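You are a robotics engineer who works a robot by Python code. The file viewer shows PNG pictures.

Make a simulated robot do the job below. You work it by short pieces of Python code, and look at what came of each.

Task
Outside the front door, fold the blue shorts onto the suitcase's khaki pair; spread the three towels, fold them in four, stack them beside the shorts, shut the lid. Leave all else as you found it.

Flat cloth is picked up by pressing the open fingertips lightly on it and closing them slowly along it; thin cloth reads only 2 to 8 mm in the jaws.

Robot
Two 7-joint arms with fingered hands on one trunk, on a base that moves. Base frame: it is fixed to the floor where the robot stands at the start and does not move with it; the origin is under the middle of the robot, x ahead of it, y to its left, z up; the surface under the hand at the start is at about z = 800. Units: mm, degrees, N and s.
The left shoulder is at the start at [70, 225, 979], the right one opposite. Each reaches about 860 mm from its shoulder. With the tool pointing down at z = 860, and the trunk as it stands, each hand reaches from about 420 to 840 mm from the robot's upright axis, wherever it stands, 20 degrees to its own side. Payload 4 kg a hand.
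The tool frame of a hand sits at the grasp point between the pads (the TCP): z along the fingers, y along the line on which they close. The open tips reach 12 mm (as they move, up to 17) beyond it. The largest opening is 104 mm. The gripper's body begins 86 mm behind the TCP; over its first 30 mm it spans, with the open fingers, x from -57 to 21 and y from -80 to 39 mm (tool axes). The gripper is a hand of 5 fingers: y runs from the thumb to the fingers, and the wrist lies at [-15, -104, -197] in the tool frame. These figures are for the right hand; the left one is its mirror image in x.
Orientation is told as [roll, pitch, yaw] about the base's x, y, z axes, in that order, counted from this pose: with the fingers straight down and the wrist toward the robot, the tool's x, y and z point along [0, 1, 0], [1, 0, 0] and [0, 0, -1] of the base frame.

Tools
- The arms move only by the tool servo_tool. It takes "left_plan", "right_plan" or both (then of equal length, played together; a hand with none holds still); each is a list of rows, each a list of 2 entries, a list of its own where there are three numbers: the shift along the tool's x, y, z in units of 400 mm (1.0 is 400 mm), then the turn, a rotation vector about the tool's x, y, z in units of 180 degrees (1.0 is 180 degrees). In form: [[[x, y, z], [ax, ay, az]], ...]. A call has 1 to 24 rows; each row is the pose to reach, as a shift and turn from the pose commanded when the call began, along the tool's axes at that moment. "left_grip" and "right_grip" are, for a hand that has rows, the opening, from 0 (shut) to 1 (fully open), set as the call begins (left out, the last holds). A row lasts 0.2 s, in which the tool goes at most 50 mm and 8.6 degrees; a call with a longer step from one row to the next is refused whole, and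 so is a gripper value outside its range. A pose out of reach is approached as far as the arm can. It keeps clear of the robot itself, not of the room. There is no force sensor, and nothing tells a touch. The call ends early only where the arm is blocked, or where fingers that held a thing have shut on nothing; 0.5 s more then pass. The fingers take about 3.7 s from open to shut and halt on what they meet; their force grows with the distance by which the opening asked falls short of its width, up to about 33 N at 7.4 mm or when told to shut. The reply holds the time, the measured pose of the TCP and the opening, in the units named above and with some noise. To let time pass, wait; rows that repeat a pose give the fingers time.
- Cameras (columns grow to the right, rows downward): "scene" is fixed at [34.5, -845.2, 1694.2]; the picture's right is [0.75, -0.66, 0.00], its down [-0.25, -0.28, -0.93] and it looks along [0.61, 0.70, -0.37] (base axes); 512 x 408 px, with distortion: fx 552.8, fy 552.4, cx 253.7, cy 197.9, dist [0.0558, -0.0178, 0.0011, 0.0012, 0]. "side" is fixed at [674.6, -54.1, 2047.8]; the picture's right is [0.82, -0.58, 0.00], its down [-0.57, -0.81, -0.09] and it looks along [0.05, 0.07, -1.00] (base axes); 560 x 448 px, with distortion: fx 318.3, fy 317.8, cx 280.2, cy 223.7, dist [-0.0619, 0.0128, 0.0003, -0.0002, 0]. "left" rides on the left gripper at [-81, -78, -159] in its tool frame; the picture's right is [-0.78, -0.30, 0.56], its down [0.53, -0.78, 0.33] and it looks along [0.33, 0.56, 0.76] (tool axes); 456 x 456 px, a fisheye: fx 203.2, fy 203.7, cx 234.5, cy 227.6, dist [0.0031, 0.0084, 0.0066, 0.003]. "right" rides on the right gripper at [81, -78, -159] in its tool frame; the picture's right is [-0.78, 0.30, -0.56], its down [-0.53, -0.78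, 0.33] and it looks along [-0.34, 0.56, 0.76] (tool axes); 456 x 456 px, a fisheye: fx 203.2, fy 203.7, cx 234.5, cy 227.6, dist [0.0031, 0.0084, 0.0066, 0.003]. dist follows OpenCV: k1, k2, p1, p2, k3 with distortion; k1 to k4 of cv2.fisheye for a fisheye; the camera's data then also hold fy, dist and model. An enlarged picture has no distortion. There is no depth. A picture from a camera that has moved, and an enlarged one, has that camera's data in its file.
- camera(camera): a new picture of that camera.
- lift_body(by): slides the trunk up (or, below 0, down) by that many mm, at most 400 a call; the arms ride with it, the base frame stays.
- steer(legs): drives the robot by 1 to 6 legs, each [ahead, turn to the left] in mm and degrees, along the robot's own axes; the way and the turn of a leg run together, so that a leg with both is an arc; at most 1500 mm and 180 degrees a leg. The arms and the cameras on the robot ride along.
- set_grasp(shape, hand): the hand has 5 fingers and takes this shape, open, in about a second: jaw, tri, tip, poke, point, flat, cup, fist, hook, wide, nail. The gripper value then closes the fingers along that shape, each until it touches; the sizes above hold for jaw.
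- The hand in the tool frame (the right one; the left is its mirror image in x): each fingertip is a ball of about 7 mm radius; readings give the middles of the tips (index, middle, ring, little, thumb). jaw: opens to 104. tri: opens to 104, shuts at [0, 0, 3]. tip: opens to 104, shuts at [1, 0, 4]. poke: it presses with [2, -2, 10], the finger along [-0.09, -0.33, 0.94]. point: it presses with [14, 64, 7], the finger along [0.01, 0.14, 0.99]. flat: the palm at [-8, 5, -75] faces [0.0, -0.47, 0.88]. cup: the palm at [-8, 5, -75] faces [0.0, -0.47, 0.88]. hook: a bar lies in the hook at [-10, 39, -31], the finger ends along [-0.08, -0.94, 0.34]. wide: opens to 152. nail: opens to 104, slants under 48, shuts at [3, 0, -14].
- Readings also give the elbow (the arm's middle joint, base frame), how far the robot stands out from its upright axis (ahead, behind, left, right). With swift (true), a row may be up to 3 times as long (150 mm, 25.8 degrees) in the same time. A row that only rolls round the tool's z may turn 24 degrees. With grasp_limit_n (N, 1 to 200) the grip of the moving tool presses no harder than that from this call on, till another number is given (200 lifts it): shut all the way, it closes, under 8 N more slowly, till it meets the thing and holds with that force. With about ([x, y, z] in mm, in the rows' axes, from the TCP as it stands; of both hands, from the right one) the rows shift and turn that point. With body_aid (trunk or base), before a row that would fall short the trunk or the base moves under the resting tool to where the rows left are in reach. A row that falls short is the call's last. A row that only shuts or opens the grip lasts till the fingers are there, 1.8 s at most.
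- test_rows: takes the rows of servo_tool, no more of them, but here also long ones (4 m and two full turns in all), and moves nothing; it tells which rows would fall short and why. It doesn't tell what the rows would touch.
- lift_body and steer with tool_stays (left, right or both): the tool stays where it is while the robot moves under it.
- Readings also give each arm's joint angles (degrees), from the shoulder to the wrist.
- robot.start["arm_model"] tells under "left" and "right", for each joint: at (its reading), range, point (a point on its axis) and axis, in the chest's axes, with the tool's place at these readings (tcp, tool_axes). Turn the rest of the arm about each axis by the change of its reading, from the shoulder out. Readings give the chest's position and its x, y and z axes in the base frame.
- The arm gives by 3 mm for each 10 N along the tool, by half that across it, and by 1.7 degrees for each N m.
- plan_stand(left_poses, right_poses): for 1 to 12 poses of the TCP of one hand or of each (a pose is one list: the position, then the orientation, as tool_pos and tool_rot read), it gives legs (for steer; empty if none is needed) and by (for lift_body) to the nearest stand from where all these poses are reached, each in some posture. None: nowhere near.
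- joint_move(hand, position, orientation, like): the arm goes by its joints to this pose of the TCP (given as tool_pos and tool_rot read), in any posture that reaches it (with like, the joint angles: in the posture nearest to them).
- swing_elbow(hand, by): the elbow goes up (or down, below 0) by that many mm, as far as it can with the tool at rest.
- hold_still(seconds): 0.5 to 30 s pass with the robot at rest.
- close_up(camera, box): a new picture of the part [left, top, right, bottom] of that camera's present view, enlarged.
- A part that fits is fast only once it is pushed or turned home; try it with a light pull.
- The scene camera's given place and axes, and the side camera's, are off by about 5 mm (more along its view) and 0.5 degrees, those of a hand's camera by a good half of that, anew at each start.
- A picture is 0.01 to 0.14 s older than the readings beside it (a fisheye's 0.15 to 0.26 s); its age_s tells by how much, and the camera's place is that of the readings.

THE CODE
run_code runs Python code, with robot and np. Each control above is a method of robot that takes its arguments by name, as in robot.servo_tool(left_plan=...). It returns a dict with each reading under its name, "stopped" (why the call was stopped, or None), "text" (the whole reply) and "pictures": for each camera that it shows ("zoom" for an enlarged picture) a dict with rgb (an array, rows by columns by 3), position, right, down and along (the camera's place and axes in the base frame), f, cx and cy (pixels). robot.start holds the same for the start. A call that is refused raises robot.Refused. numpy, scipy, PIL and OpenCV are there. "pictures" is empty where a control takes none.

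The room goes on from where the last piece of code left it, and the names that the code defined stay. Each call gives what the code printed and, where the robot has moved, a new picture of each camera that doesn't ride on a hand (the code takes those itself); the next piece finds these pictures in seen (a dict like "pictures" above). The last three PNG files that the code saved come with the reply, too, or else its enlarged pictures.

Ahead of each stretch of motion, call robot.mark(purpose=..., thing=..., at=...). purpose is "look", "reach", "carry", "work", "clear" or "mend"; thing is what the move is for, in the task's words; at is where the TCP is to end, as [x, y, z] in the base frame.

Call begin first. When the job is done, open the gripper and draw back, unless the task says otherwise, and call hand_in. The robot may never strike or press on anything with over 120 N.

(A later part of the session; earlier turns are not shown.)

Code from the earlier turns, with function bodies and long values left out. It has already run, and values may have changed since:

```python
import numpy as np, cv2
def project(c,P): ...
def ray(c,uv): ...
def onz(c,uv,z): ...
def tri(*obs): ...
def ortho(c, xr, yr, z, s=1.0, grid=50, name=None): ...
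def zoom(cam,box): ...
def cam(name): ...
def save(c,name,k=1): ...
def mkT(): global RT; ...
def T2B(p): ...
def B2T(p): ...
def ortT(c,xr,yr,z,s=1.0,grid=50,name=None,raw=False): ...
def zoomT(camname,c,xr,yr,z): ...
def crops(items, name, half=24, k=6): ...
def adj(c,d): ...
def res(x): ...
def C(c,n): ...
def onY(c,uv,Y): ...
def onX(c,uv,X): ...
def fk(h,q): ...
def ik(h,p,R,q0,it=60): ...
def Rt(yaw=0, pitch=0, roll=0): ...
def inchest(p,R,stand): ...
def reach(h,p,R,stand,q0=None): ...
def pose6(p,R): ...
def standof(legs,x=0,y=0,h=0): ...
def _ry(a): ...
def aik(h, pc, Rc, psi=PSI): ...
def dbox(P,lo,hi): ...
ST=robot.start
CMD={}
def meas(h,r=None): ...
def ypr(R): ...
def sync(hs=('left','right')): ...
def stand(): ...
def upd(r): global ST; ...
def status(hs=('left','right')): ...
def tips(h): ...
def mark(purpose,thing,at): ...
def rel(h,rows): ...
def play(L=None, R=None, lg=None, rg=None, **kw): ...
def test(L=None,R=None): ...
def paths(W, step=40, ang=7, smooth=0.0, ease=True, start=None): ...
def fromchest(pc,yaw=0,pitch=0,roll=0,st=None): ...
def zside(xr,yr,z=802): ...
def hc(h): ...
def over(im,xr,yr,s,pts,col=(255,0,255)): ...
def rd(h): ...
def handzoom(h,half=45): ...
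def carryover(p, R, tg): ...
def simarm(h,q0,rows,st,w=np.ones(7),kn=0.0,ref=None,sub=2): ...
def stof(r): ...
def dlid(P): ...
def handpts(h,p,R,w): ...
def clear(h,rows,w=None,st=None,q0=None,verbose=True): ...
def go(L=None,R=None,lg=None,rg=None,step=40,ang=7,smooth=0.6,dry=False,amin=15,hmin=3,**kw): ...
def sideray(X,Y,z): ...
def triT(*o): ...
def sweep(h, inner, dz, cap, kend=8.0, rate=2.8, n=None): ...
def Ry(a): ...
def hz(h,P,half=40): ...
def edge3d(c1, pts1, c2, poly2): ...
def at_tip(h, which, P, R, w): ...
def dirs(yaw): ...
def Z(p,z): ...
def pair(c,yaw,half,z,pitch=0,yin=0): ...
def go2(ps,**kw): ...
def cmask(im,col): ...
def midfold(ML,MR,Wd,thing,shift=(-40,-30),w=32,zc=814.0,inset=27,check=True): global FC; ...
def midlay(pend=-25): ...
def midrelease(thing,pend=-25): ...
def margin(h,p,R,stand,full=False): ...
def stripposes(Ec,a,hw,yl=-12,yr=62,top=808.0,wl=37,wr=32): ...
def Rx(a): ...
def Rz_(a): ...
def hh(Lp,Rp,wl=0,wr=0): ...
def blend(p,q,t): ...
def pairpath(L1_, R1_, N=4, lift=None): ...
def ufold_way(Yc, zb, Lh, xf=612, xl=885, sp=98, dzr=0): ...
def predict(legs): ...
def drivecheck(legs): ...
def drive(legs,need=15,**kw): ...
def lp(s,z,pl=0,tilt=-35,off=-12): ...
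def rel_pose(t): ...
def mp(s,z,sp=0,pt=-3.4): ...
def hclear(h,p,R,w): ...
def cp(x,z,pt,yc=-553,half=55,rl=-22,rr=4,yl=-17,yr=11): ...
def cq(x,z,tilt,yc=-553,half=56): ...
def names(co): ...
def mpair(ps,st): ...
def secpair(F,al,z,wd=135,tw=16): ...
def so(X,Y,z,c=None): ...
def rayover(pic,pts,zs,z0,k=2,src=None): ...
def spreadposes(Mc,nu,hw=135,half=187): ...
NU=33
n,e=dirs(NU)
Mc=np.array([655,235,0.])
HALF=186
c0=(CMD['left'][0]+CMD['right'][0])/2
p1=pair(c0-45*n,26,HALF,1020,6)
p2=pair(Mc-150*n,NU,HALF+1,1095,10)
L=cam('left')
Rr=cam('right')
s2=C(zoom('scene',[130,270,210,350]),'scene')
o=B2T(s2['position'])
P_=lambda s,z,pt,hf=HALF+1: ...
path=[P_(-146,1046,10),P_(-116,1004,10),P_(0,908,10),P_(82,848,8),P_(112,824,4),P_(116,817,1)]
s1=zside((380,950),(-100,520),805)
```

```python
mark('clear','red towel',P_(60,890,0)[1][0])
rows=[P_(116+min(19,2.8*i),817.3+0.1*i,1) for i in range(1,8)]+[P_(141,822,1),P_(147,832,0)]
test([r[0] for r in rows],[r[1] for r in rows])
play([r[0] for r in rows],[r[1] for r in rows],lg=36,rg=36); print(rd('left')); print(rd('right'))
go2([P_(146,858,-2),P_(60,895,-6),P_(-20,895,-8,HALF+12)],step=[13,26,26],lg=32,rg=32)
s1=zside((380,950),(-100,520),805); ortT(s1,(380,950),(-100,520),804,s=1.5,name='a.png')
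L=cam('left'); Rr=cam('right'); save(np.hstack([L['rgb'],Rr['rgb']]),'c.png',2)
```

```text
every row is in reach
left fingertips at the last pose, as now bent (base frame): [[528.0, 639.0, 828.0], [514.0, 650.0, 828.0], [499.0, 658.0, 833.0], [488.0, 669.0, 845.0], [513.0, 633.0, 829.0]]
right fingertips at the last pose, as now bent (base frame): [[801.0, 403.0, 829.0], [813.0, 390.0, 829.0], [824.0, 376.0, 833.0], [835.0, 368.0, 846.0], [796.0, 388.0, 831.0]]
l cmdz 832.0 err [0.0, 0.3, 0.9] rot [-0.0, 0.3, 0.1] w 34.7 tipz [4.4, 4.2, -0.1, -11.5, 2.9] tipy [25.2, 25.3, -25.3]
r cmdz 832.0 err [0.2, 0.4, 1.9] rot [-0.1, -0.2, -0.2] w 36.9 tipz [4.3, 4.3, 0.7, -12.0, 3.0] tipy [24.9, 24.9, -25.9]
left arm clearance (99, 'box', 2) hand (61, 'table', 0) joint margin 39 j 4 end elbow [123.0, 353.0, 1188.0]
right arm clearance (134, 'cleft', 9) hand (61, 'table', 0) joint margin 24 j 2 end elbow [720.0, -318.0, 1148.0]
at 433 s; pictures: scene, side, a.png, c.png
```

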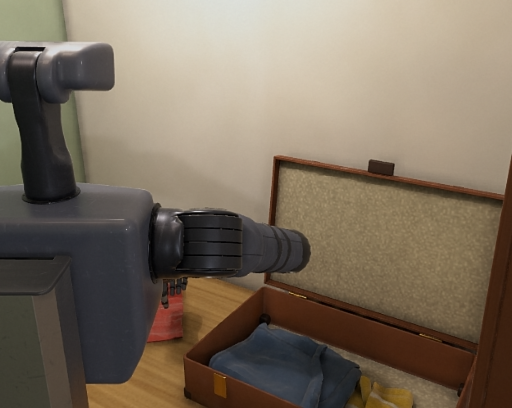

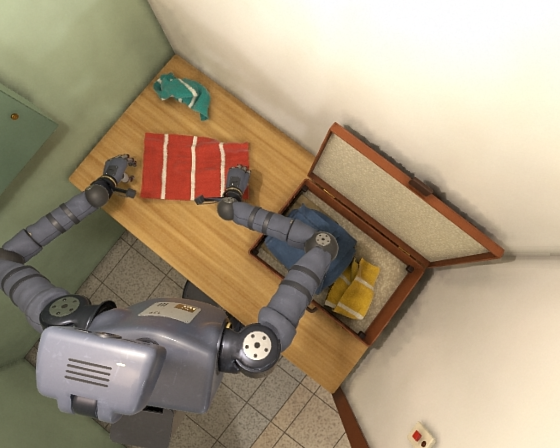

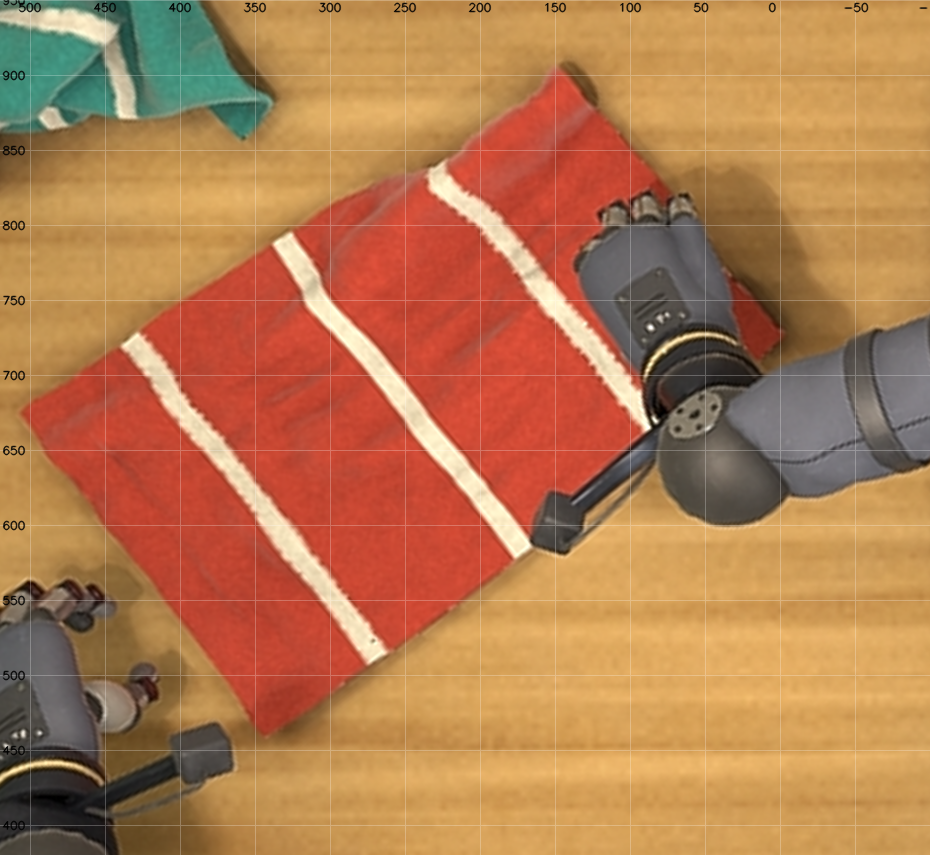

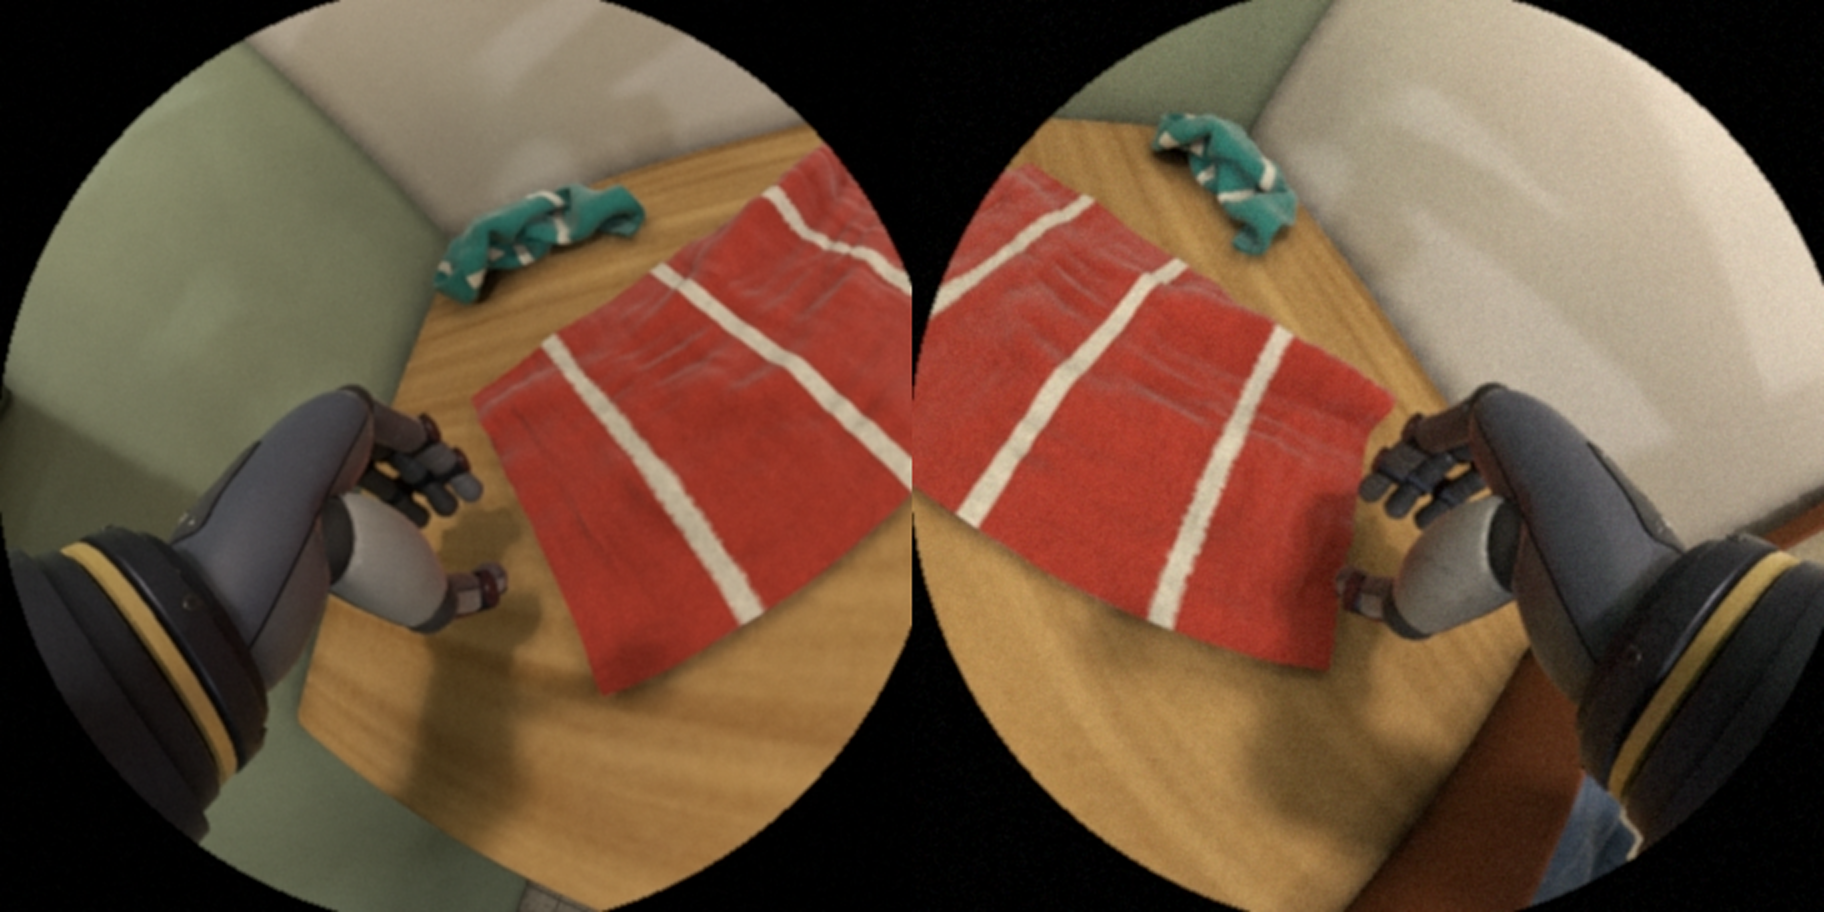

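```python
poly=np.array([(460,343),(512,268),(580,170),(655,72),(728,-8),(901,139),(838,228),(820,285),(795,332),(724,432),(675,507),(600,450)],float)
x,y=poly.T; print('area',abs(np.dot(x,np.roll(y,-1))-np.dot(y,np.roll(x,-1)))/2,'of',280*437)
z1=hz('left',(570,420,803),110); z2=hz('right',(810,70,803),110)
o1=ortT(z1,(430,720),(280,560),803,s=3,grid=25); o2=ortT(z2,(670,960),(-50,230),803,s=3,grid=25); save(np.hstack([o1,o2]),'b.png')
```

```text
area 111894.5 of 122360
at 433 s; pictures: b.png
```

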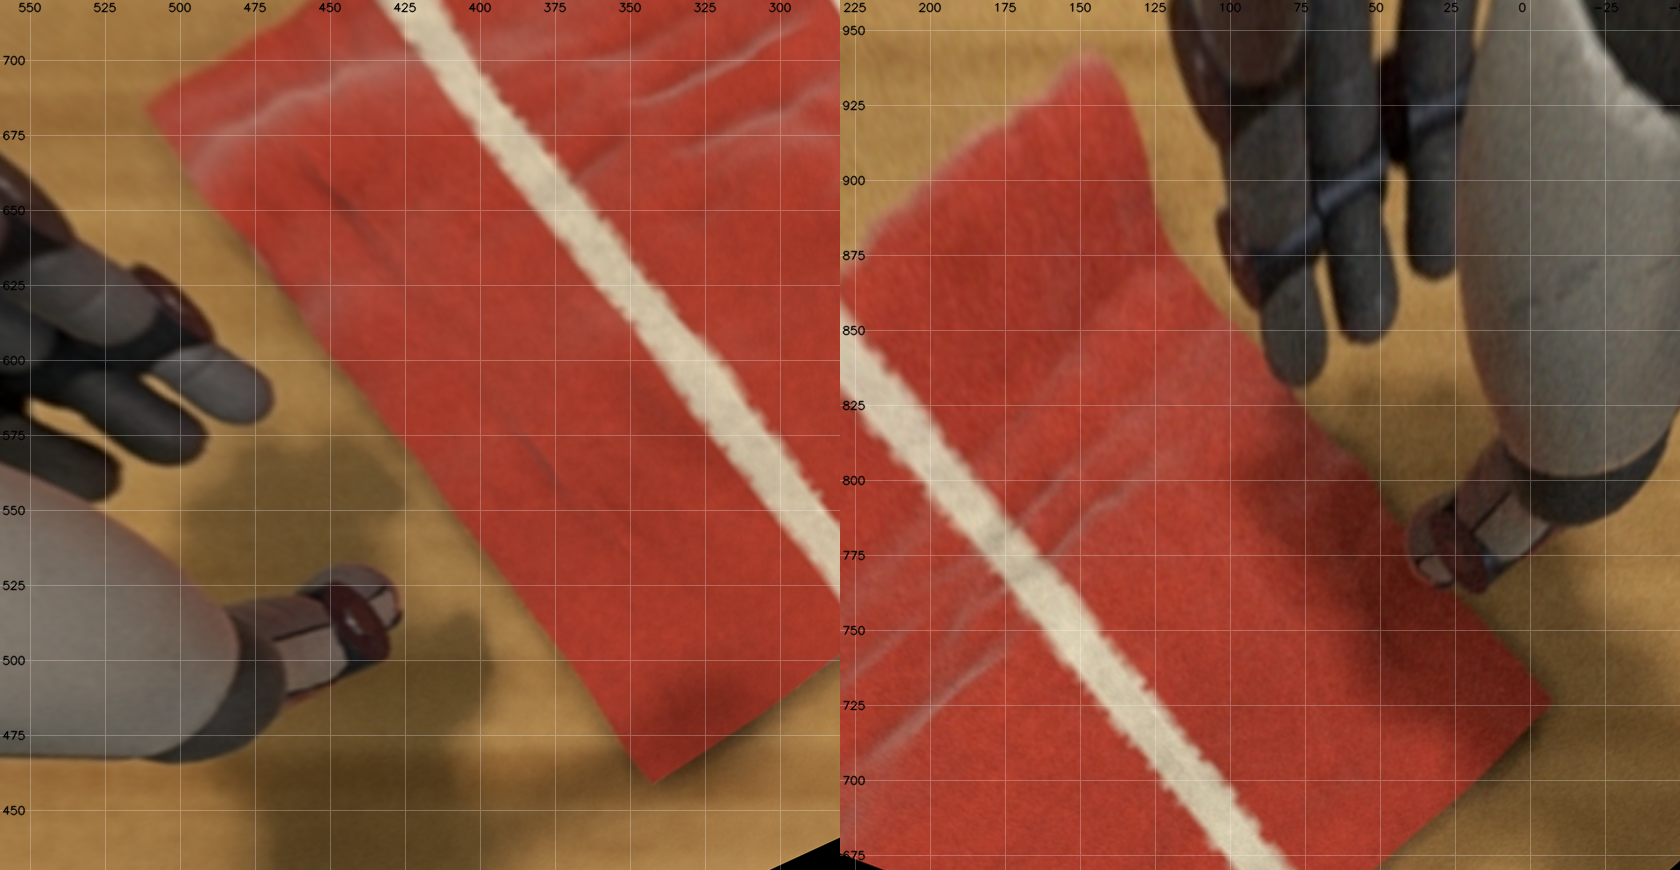

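```python
ML=np.array([581.5,434,0]); MR=np.array([843.6,91.6,0]); d=MR-ML; NU=np.degrees(np.arctan2(d[0],-d[1])); n,e=dirs(NU); cm=(ML+MR)/2; HALF=np.linalg.norm(d)/2-27; print(NU,cm,HALF)
mark('work','red towel',pair(cm-38*n,NU,HALF,814)[1][0])
go2([pair(cm,NU,HALF,845,-1),pair(cm,NU,HALF,813.8,-1)],lg=33,rg=33,step=[25,9]); print(rd('left')); print(rd('right'))
cm=cm-38*n
go2([pair(cm,NU,HALF,813.8,-1)],step=10); print(rd('left')); print(rd('right'))
s1=zside((380,950),(-100,520),805); ortT(s1,(380,950),(-100,520),804,s=1.5,name='a.png')
L=cam('left'); Rr=cam('right'); save(np.hstack([L['rgb'],Rr['rgb']]),'c.png',2)
```

```text
37.433296400957225 [712.55 262.8    0.  ] 188.6004232370614
left arm clearance (127, 'box', 0) hand (36, 'table', 8) joint margin 41 j 4 end elbow [218.0, 333.0, 1130.0]
right arm clearance (109, 'cleft', 8) hand (36, 'table', 8) joint margin 37 j 2 end elbow [700.0, -242.0, 1139.0]
l cmdz 813.8 err [0.3, -0.1, 1.6] rot [-0.2, 0.1, -0.1] w 33.5 tipz [3.7, 4.2, 0.7, -12.2, 2.6] tipy [23.6, 23.0, -24.0]
r cmdz 813.8 err [0.0, -0.6, 2.2] rot [-0.1, 0.1, 0.0] w 31.6 tipz [4.1, 3.6, 0.0, -11.7, 3.0] tipy [23.4, 22.4, -24.5]
left arm clearance (143, 'box', 3) hand (36, 'table', 0) joint margin 57 j 4 end elbow [188.0, 336.0, 1134.0]
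right arm clearance (98, 'cleft', 4) hand (36, 'table', 0) joint margin 38 j 2 end elbow [705.0, -272.0, 1133.0]
l cmdz 813.8 err [0.6, 0.4, 1.5] rot [-0.2, 0.1, -0.1] w 32.5 tipz [3.4, 3.4, 0.7, -12.2, 2.6] tipy [22.8, 23.8, -24.0]
r cmdz 813.8 err [1.0, -0.6, 1.7] rot [-0.2, 0.1, 0.0] w 32.5 tipz [4.1, 3.6, 0.0, -11.7, 2.9] tipy [23.4, 22.4, -23.8]
at 437 s; pictures: scene, side, a.png, c.png
```

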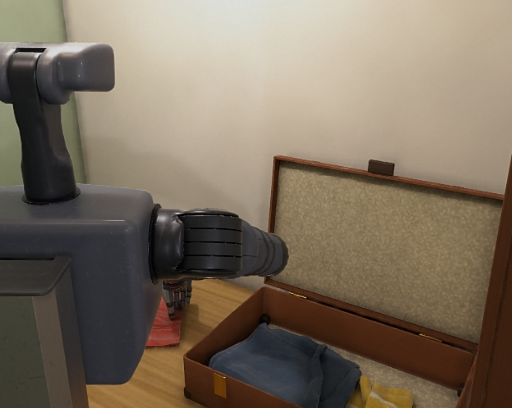

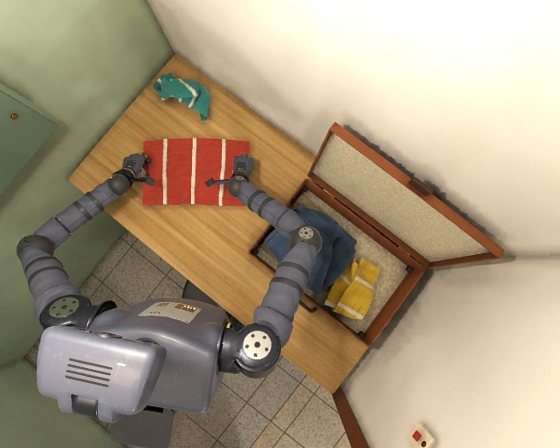

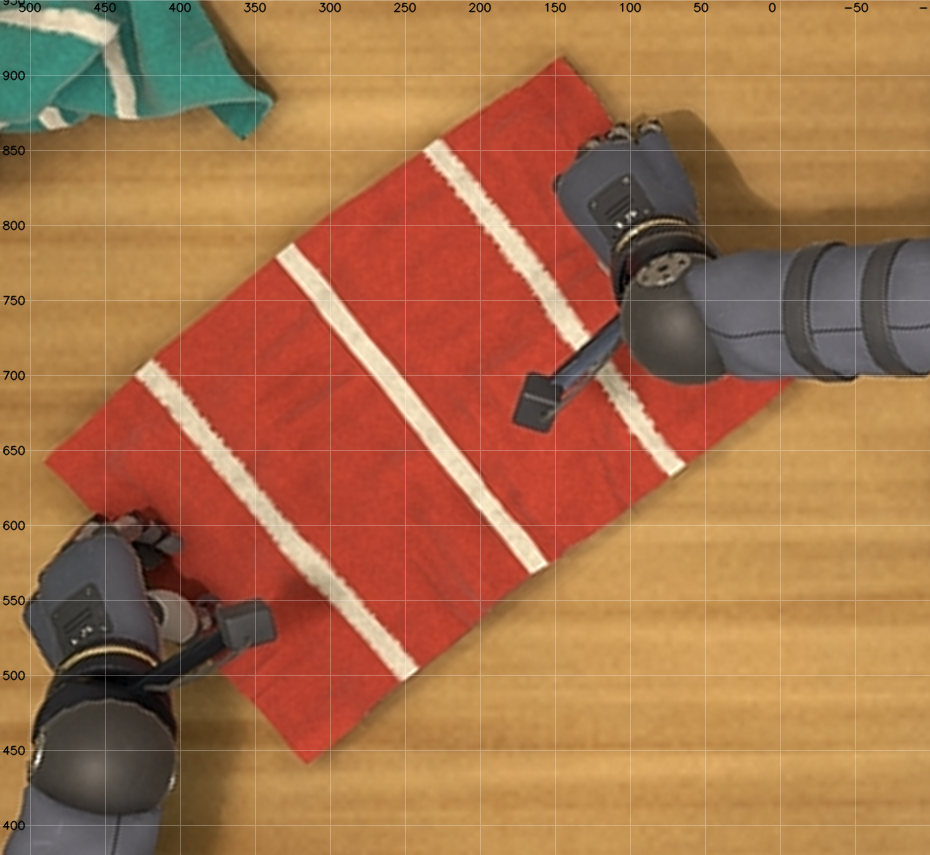

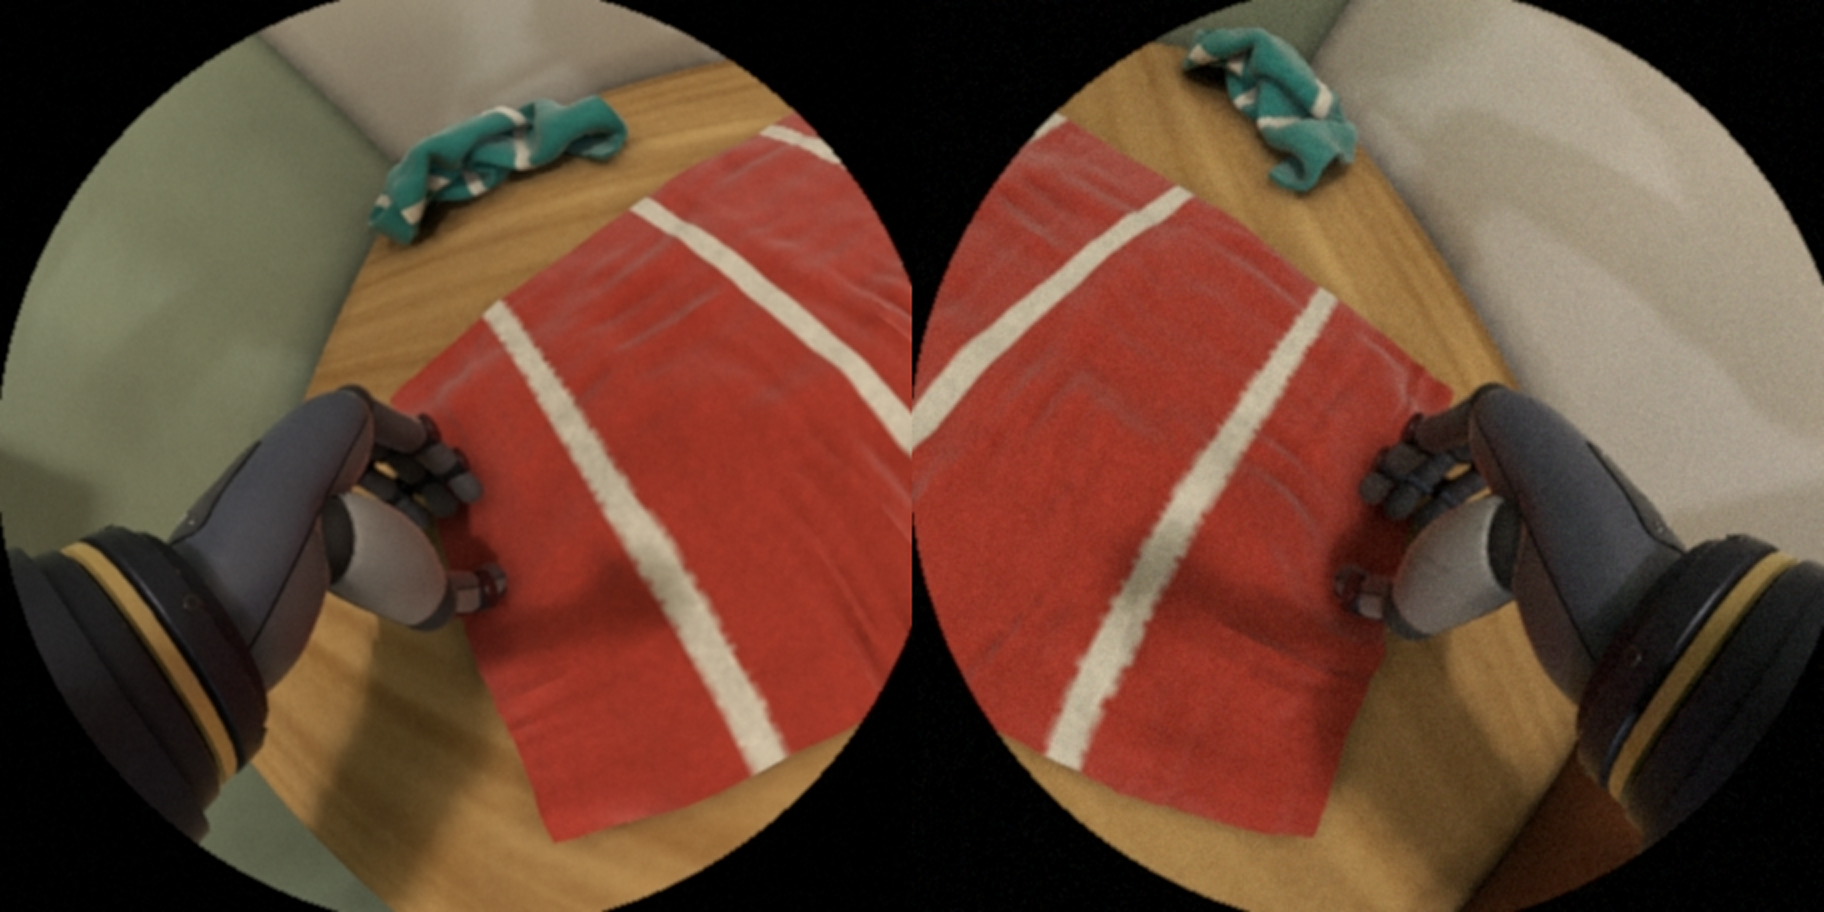

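```python
mark('work','red towel',(787,126,826))
play(L=[CMD['left']]*2,R=[CMD['right']]*2,lg=0,rg=0); print(rd('left')); print(rd('right'))
go2([pair(cm,NU,HALF+0.5,828),pair(cm,NU,HALF+3,900,-4),pair(cm+[10,-15,0],NU+3,HALF+4,985,-8)],step=[7,16,22]); status()
L=cam('left'); Rr=cam('right'); save(np.hstack([L['rgb'],Rr['rgb']]),'c.png',2)
```

```text
l cmdz 813.8 err [0.4, -0.6, 2.3] rot [-0.2, 0.0, -0.1] w 0.0 tipz [4.7, 3.9, -0.2, -12.5, 4.0] tipy [5.2, 5.3, -10.2]
r cmdz 813.8 err [0.3, -0.6, 1.7] rot [-0.2, 0.1, 0.0] w 0.0 tipz [5.1, 3.5, 0.3, -11.9, 1.6] tipy [3.9, -0.8, 2.0]
left arm clearance (118, 'box', 11) hand (40, 'table', 0) joint margin 31 j 4 end elbow [155.0, 360.0, 1193.0]
right arm clearance (101, 'cleft', 0) hand (40, 'table', 0) joint margin 42 j 2 end elbow [745.0, -325.0, 1213.0]
t 442.6 stand [251.1, -178.6, 31.0, 1298.2]
  left [567.3, 370.6, 985.4] [40.6, -8.0, -0.1] err [-0.1, -0.7, 0.4] w 0.0 elbow [154.0, 360.0, 1192.0] q [46, 63, -62, 114, 28, -64, 67]
  right [817.1, 78.2, 986.8] [40.4, -8.0, 0.2] err [-0.2, 0.1, 1.8] w 0.0 elbow [746.0, -326.0, 1213.0] q [73, 32, -90, 97, 32, -61, 71]
at 443 s; pictures: scene, side, c.png
```

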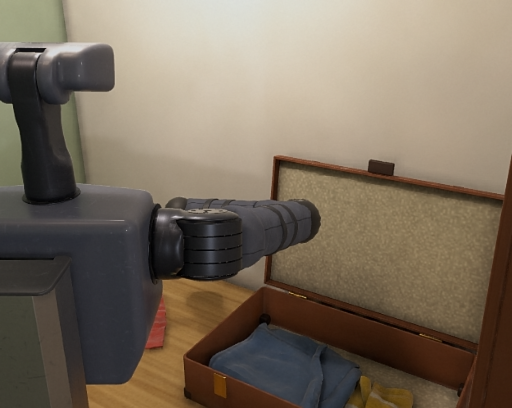

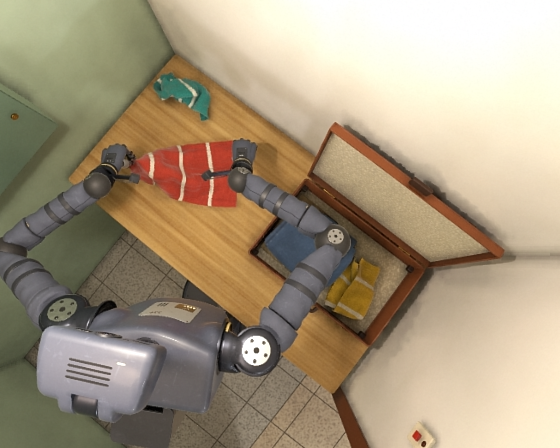

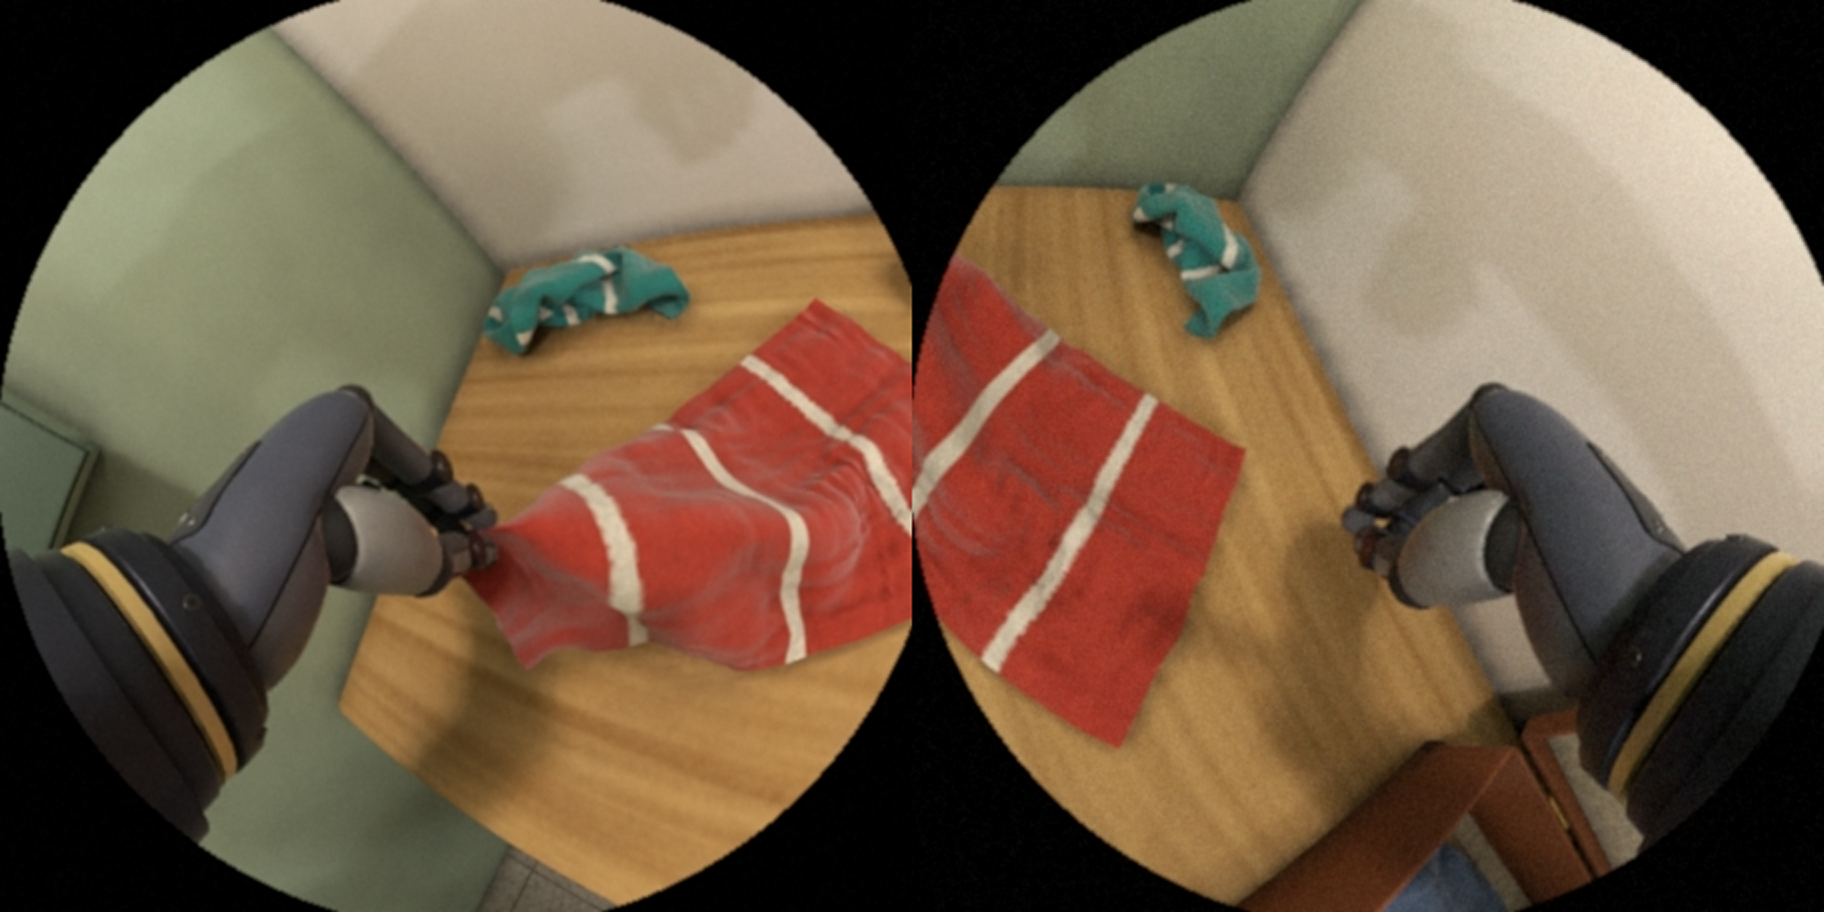

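```python
z2=hz('right',(780,110,803),90); ortT(z2,(650,930),(-20,260),803,s=3,grid=25,name='b.png')
s1=zside((650,930),(-20,260),805); ortT(s1,(650,930),(-20,260),803,s=3,grid=25,name='a.png')
```

```text
at 443 s; pictures: b.png, a.png
```

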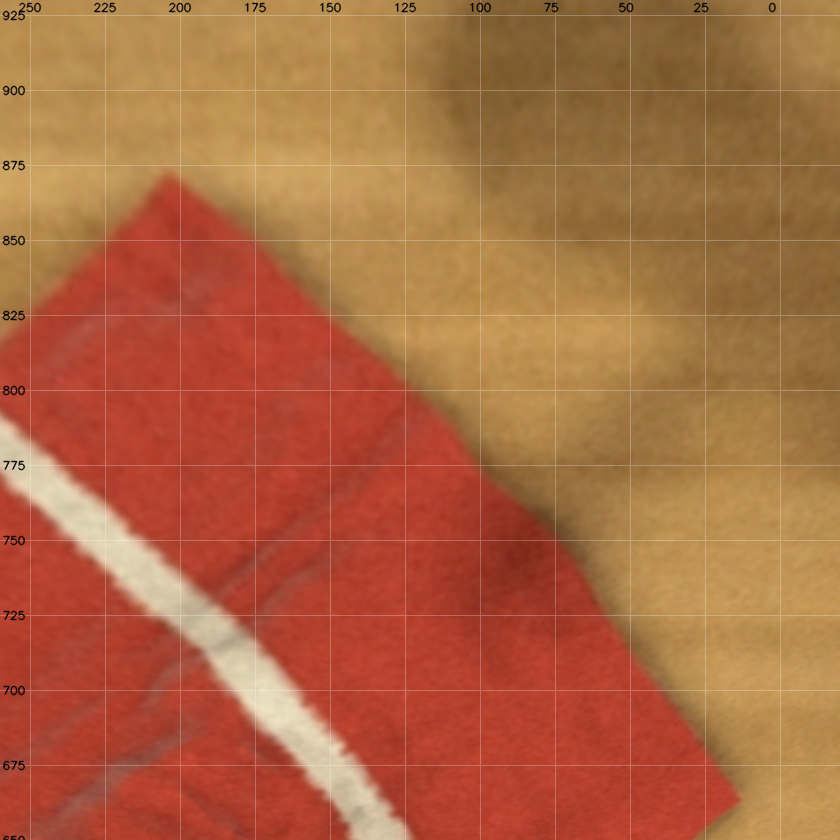

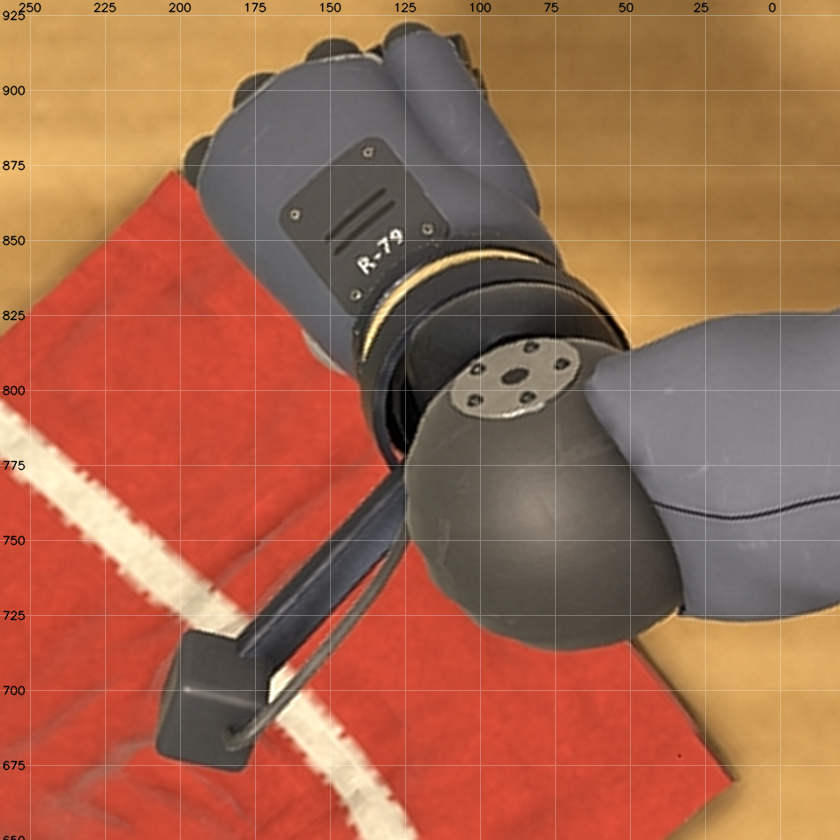

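```python
def held(h):
    t=np.array(ST[h+'_fingertips']); return round(float(max(t[0,1],t[1,1])-t[4,1]),1), round(float(t[4,1]),1)
Pq=np.array([770,128,0.]); Rq=Rt(45,-1,0); pl,Rl=CMD['left']
mark('mend','red towel',Z(Pq,813))
go(L=[(Z(pl+[2,-4,0],945),Rl),(Z(pl+[2,-4,0],935),Rl),(Z(pl+[2,-4,0],933),Rl)],R=[(Z(Pq+[6,-6,0],880),Rq),(Z(Pq,840),Rq),(Z(Pq,812.3),Rq)],rg=36,step=[28,18,9]); print(rd('right'))
z2=hz('right',Z(Pq,805),60); a_=z2['rgb']
play(R=[CMD['right']]*2,rg=0); print(rd('right'),held('right'),held('left'))
z2=hz('right',Z(Pq,805),60); save(np.hstack([a_,z2['rgb']]),'b.png',2)
```

```text
left arm clearance (118, 'box', 0) hand (136, 'box', 0) joint margin 31 j 4 end elbow [160.0, 353.0, 1171.0]
right arm clearance (107, 'cleft', 10) hand (35, 'table', 10) joint margin 37 j 2 end elbow [698.0, -243.0, 1133.0]
r cmdz 812.3 err [0.7, 0.0, 2.7] rot [-0.3, 0.2, 0.1] w 34.1 tipz [4.9, 3.7, 0.6, -12.4, 2.4] tipy [24.6, 24.6, -25.9]
r cmdz 812.3 err [0.5, -0.1, 2.5] rot [-0.3, 0.2, 0.1] w 0.0 tipz [4.0, 1.4, 0.7, -11.8, 0.1] tipy [0.8, 0.0, 1.0] (-0.2, 1.0) (15.0, -9.2)
at 448 s; pictures: scene, side, b.png
```

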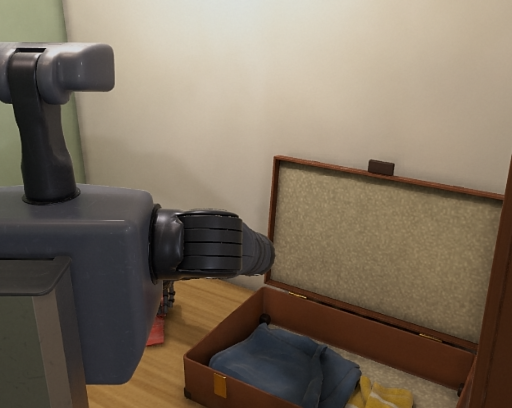

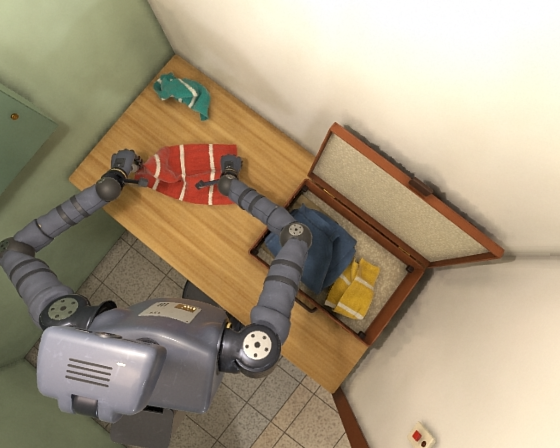

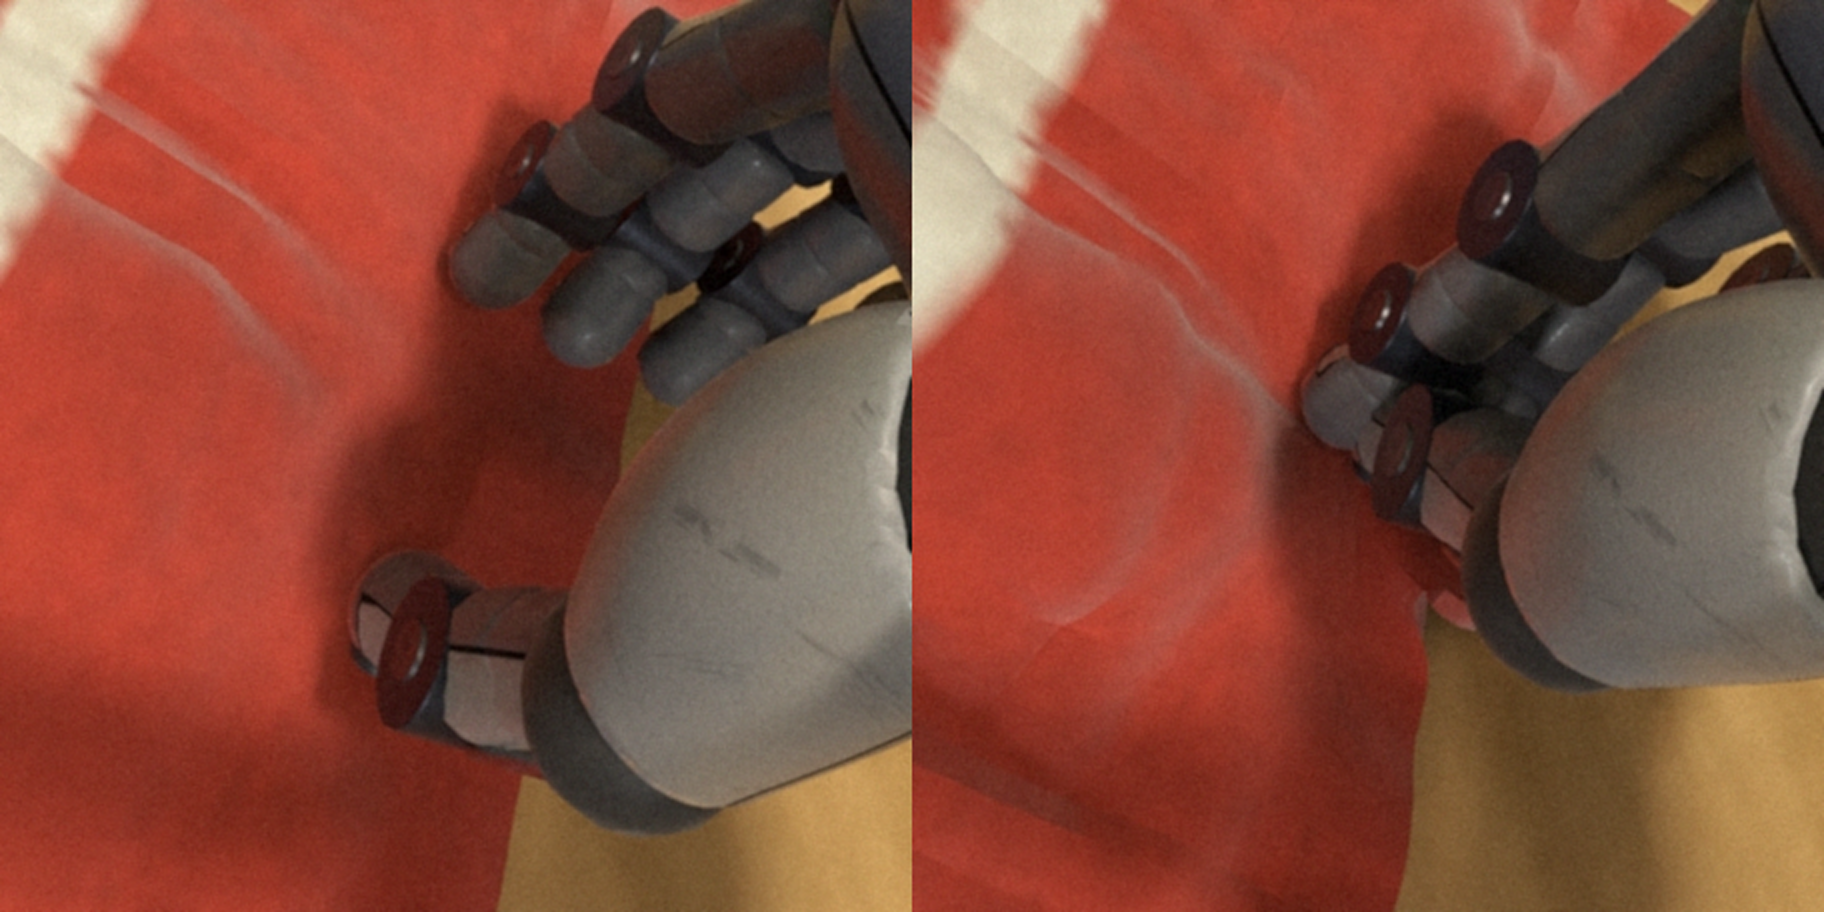

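```python
Rq=Rt(45,-4,0)
play(R=[(Z(Pq,818),Rq),(Z(Pq,824),Rq)]+[(Z(Pq,826),Rq)]*4,rg=38); print(rd('right'))
c=cam('right'); ortT(c,(650,930),(-20,260),803,s=3,grid=25,name='a.png')
z2=hz('right',Z(Pq,805),100); save(z2,'b.png',2)
```

```text
r cmdz 826.0 err [0.8, -0.1, 1.6] rot [-0.2, 0.1, 0.1] w 36.9 tipz [3.1, 3.7, -0.4, -11.7, 3.6] tipy [25.7, 26.0, -27.1]
at 449 s; pictures: scene, side, a.png, b.png
```

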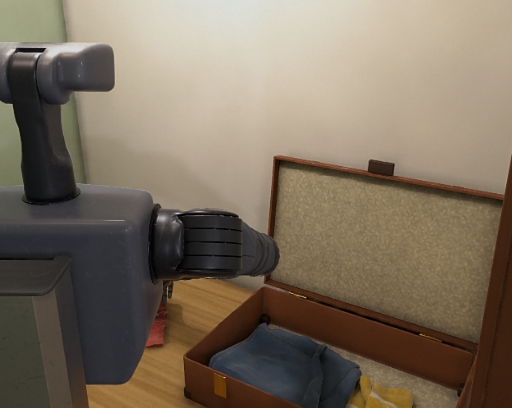

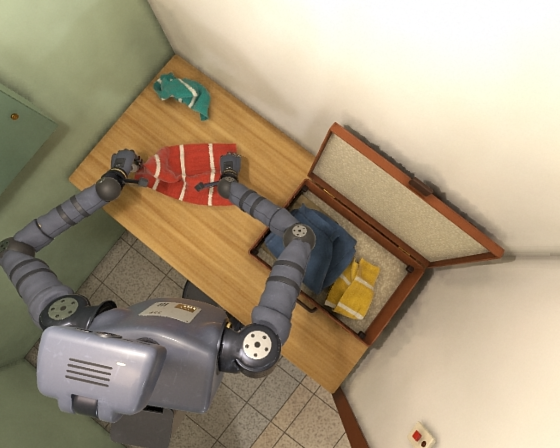

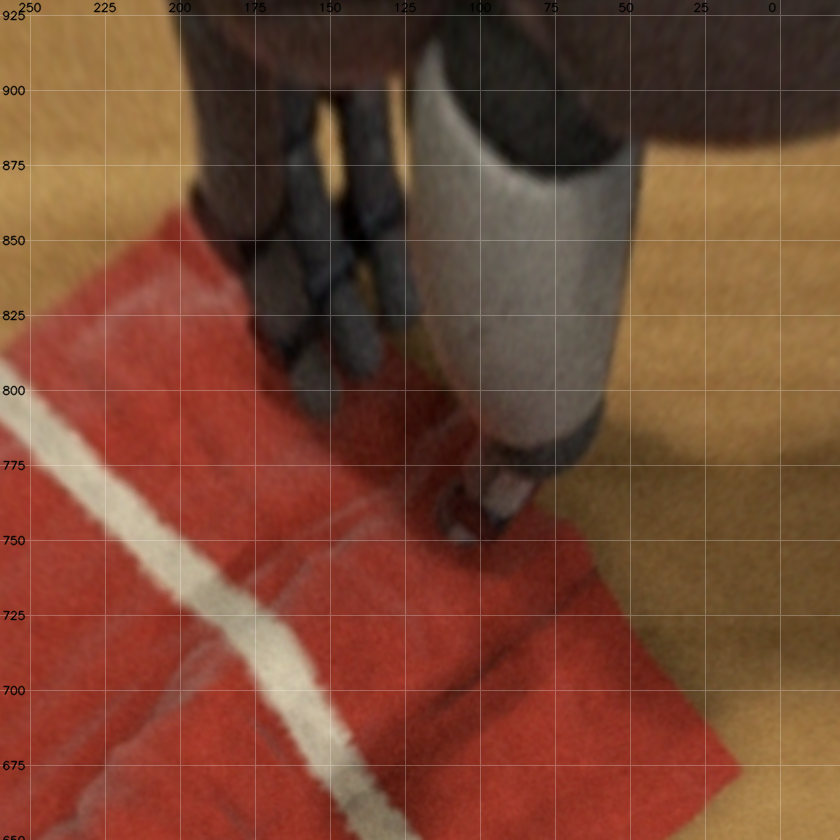

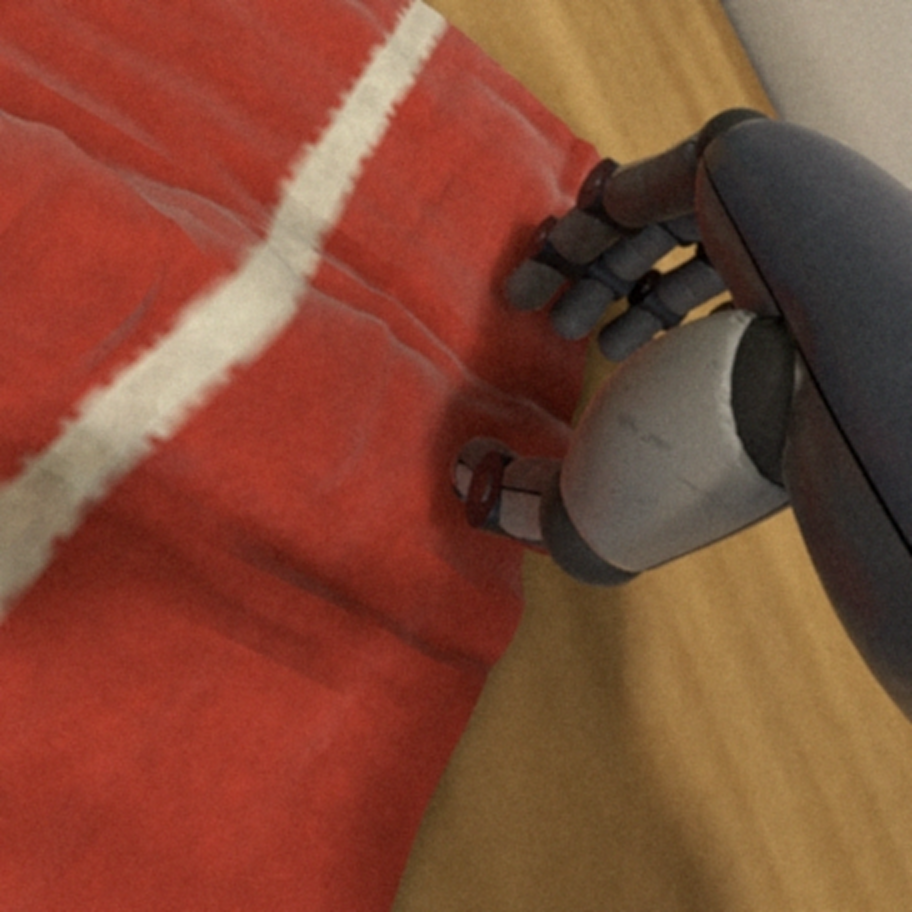

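```python
Pq=np.array([763,123,0.]); Rq=Rt(45,-3,0)
play(R=[(Z(Pq+[3,2,0],825),Rq),(Z(Pq,820),Rq),(Z(Pq,815),Rq),(Z(Pq,812.6),Rq)],rg=47); print(rd('right'),tips('right')[:,2].round(1))
z2=hz('right',Z(Pq,805),60); a_=z2['rgb']
play(R=[CMD['right']]*2,rg=0); print(rd('right'),held('right'))
z2=hz('right',Z(Pq,805),60); save(np.hstack([a_,z2['rgb']]),'b.png',2)
```

```text
r cmdz 812.6 err [0.2, 0.0, 2.5] rot [-0.1, -0.2, 0.0] w 47.1 tipz [4.2, 4.3, -0.1, -12.2, 3.2] tipy [30.4, 31.0, -32.0] [812.5 812.5 817.  829.2 810.2]
r cmdz 812.6 err [0.3, 0.3, 3.2] rot [-0.2, -0.2, 0.0] w 0.0 tipz [5.1, 5.9, -0.2, -12.3, 4.3] tipy [4.4, 5.1, -10.4] (15.5, -10.4)
at 453 s; pictures: scene, side, b.png
```

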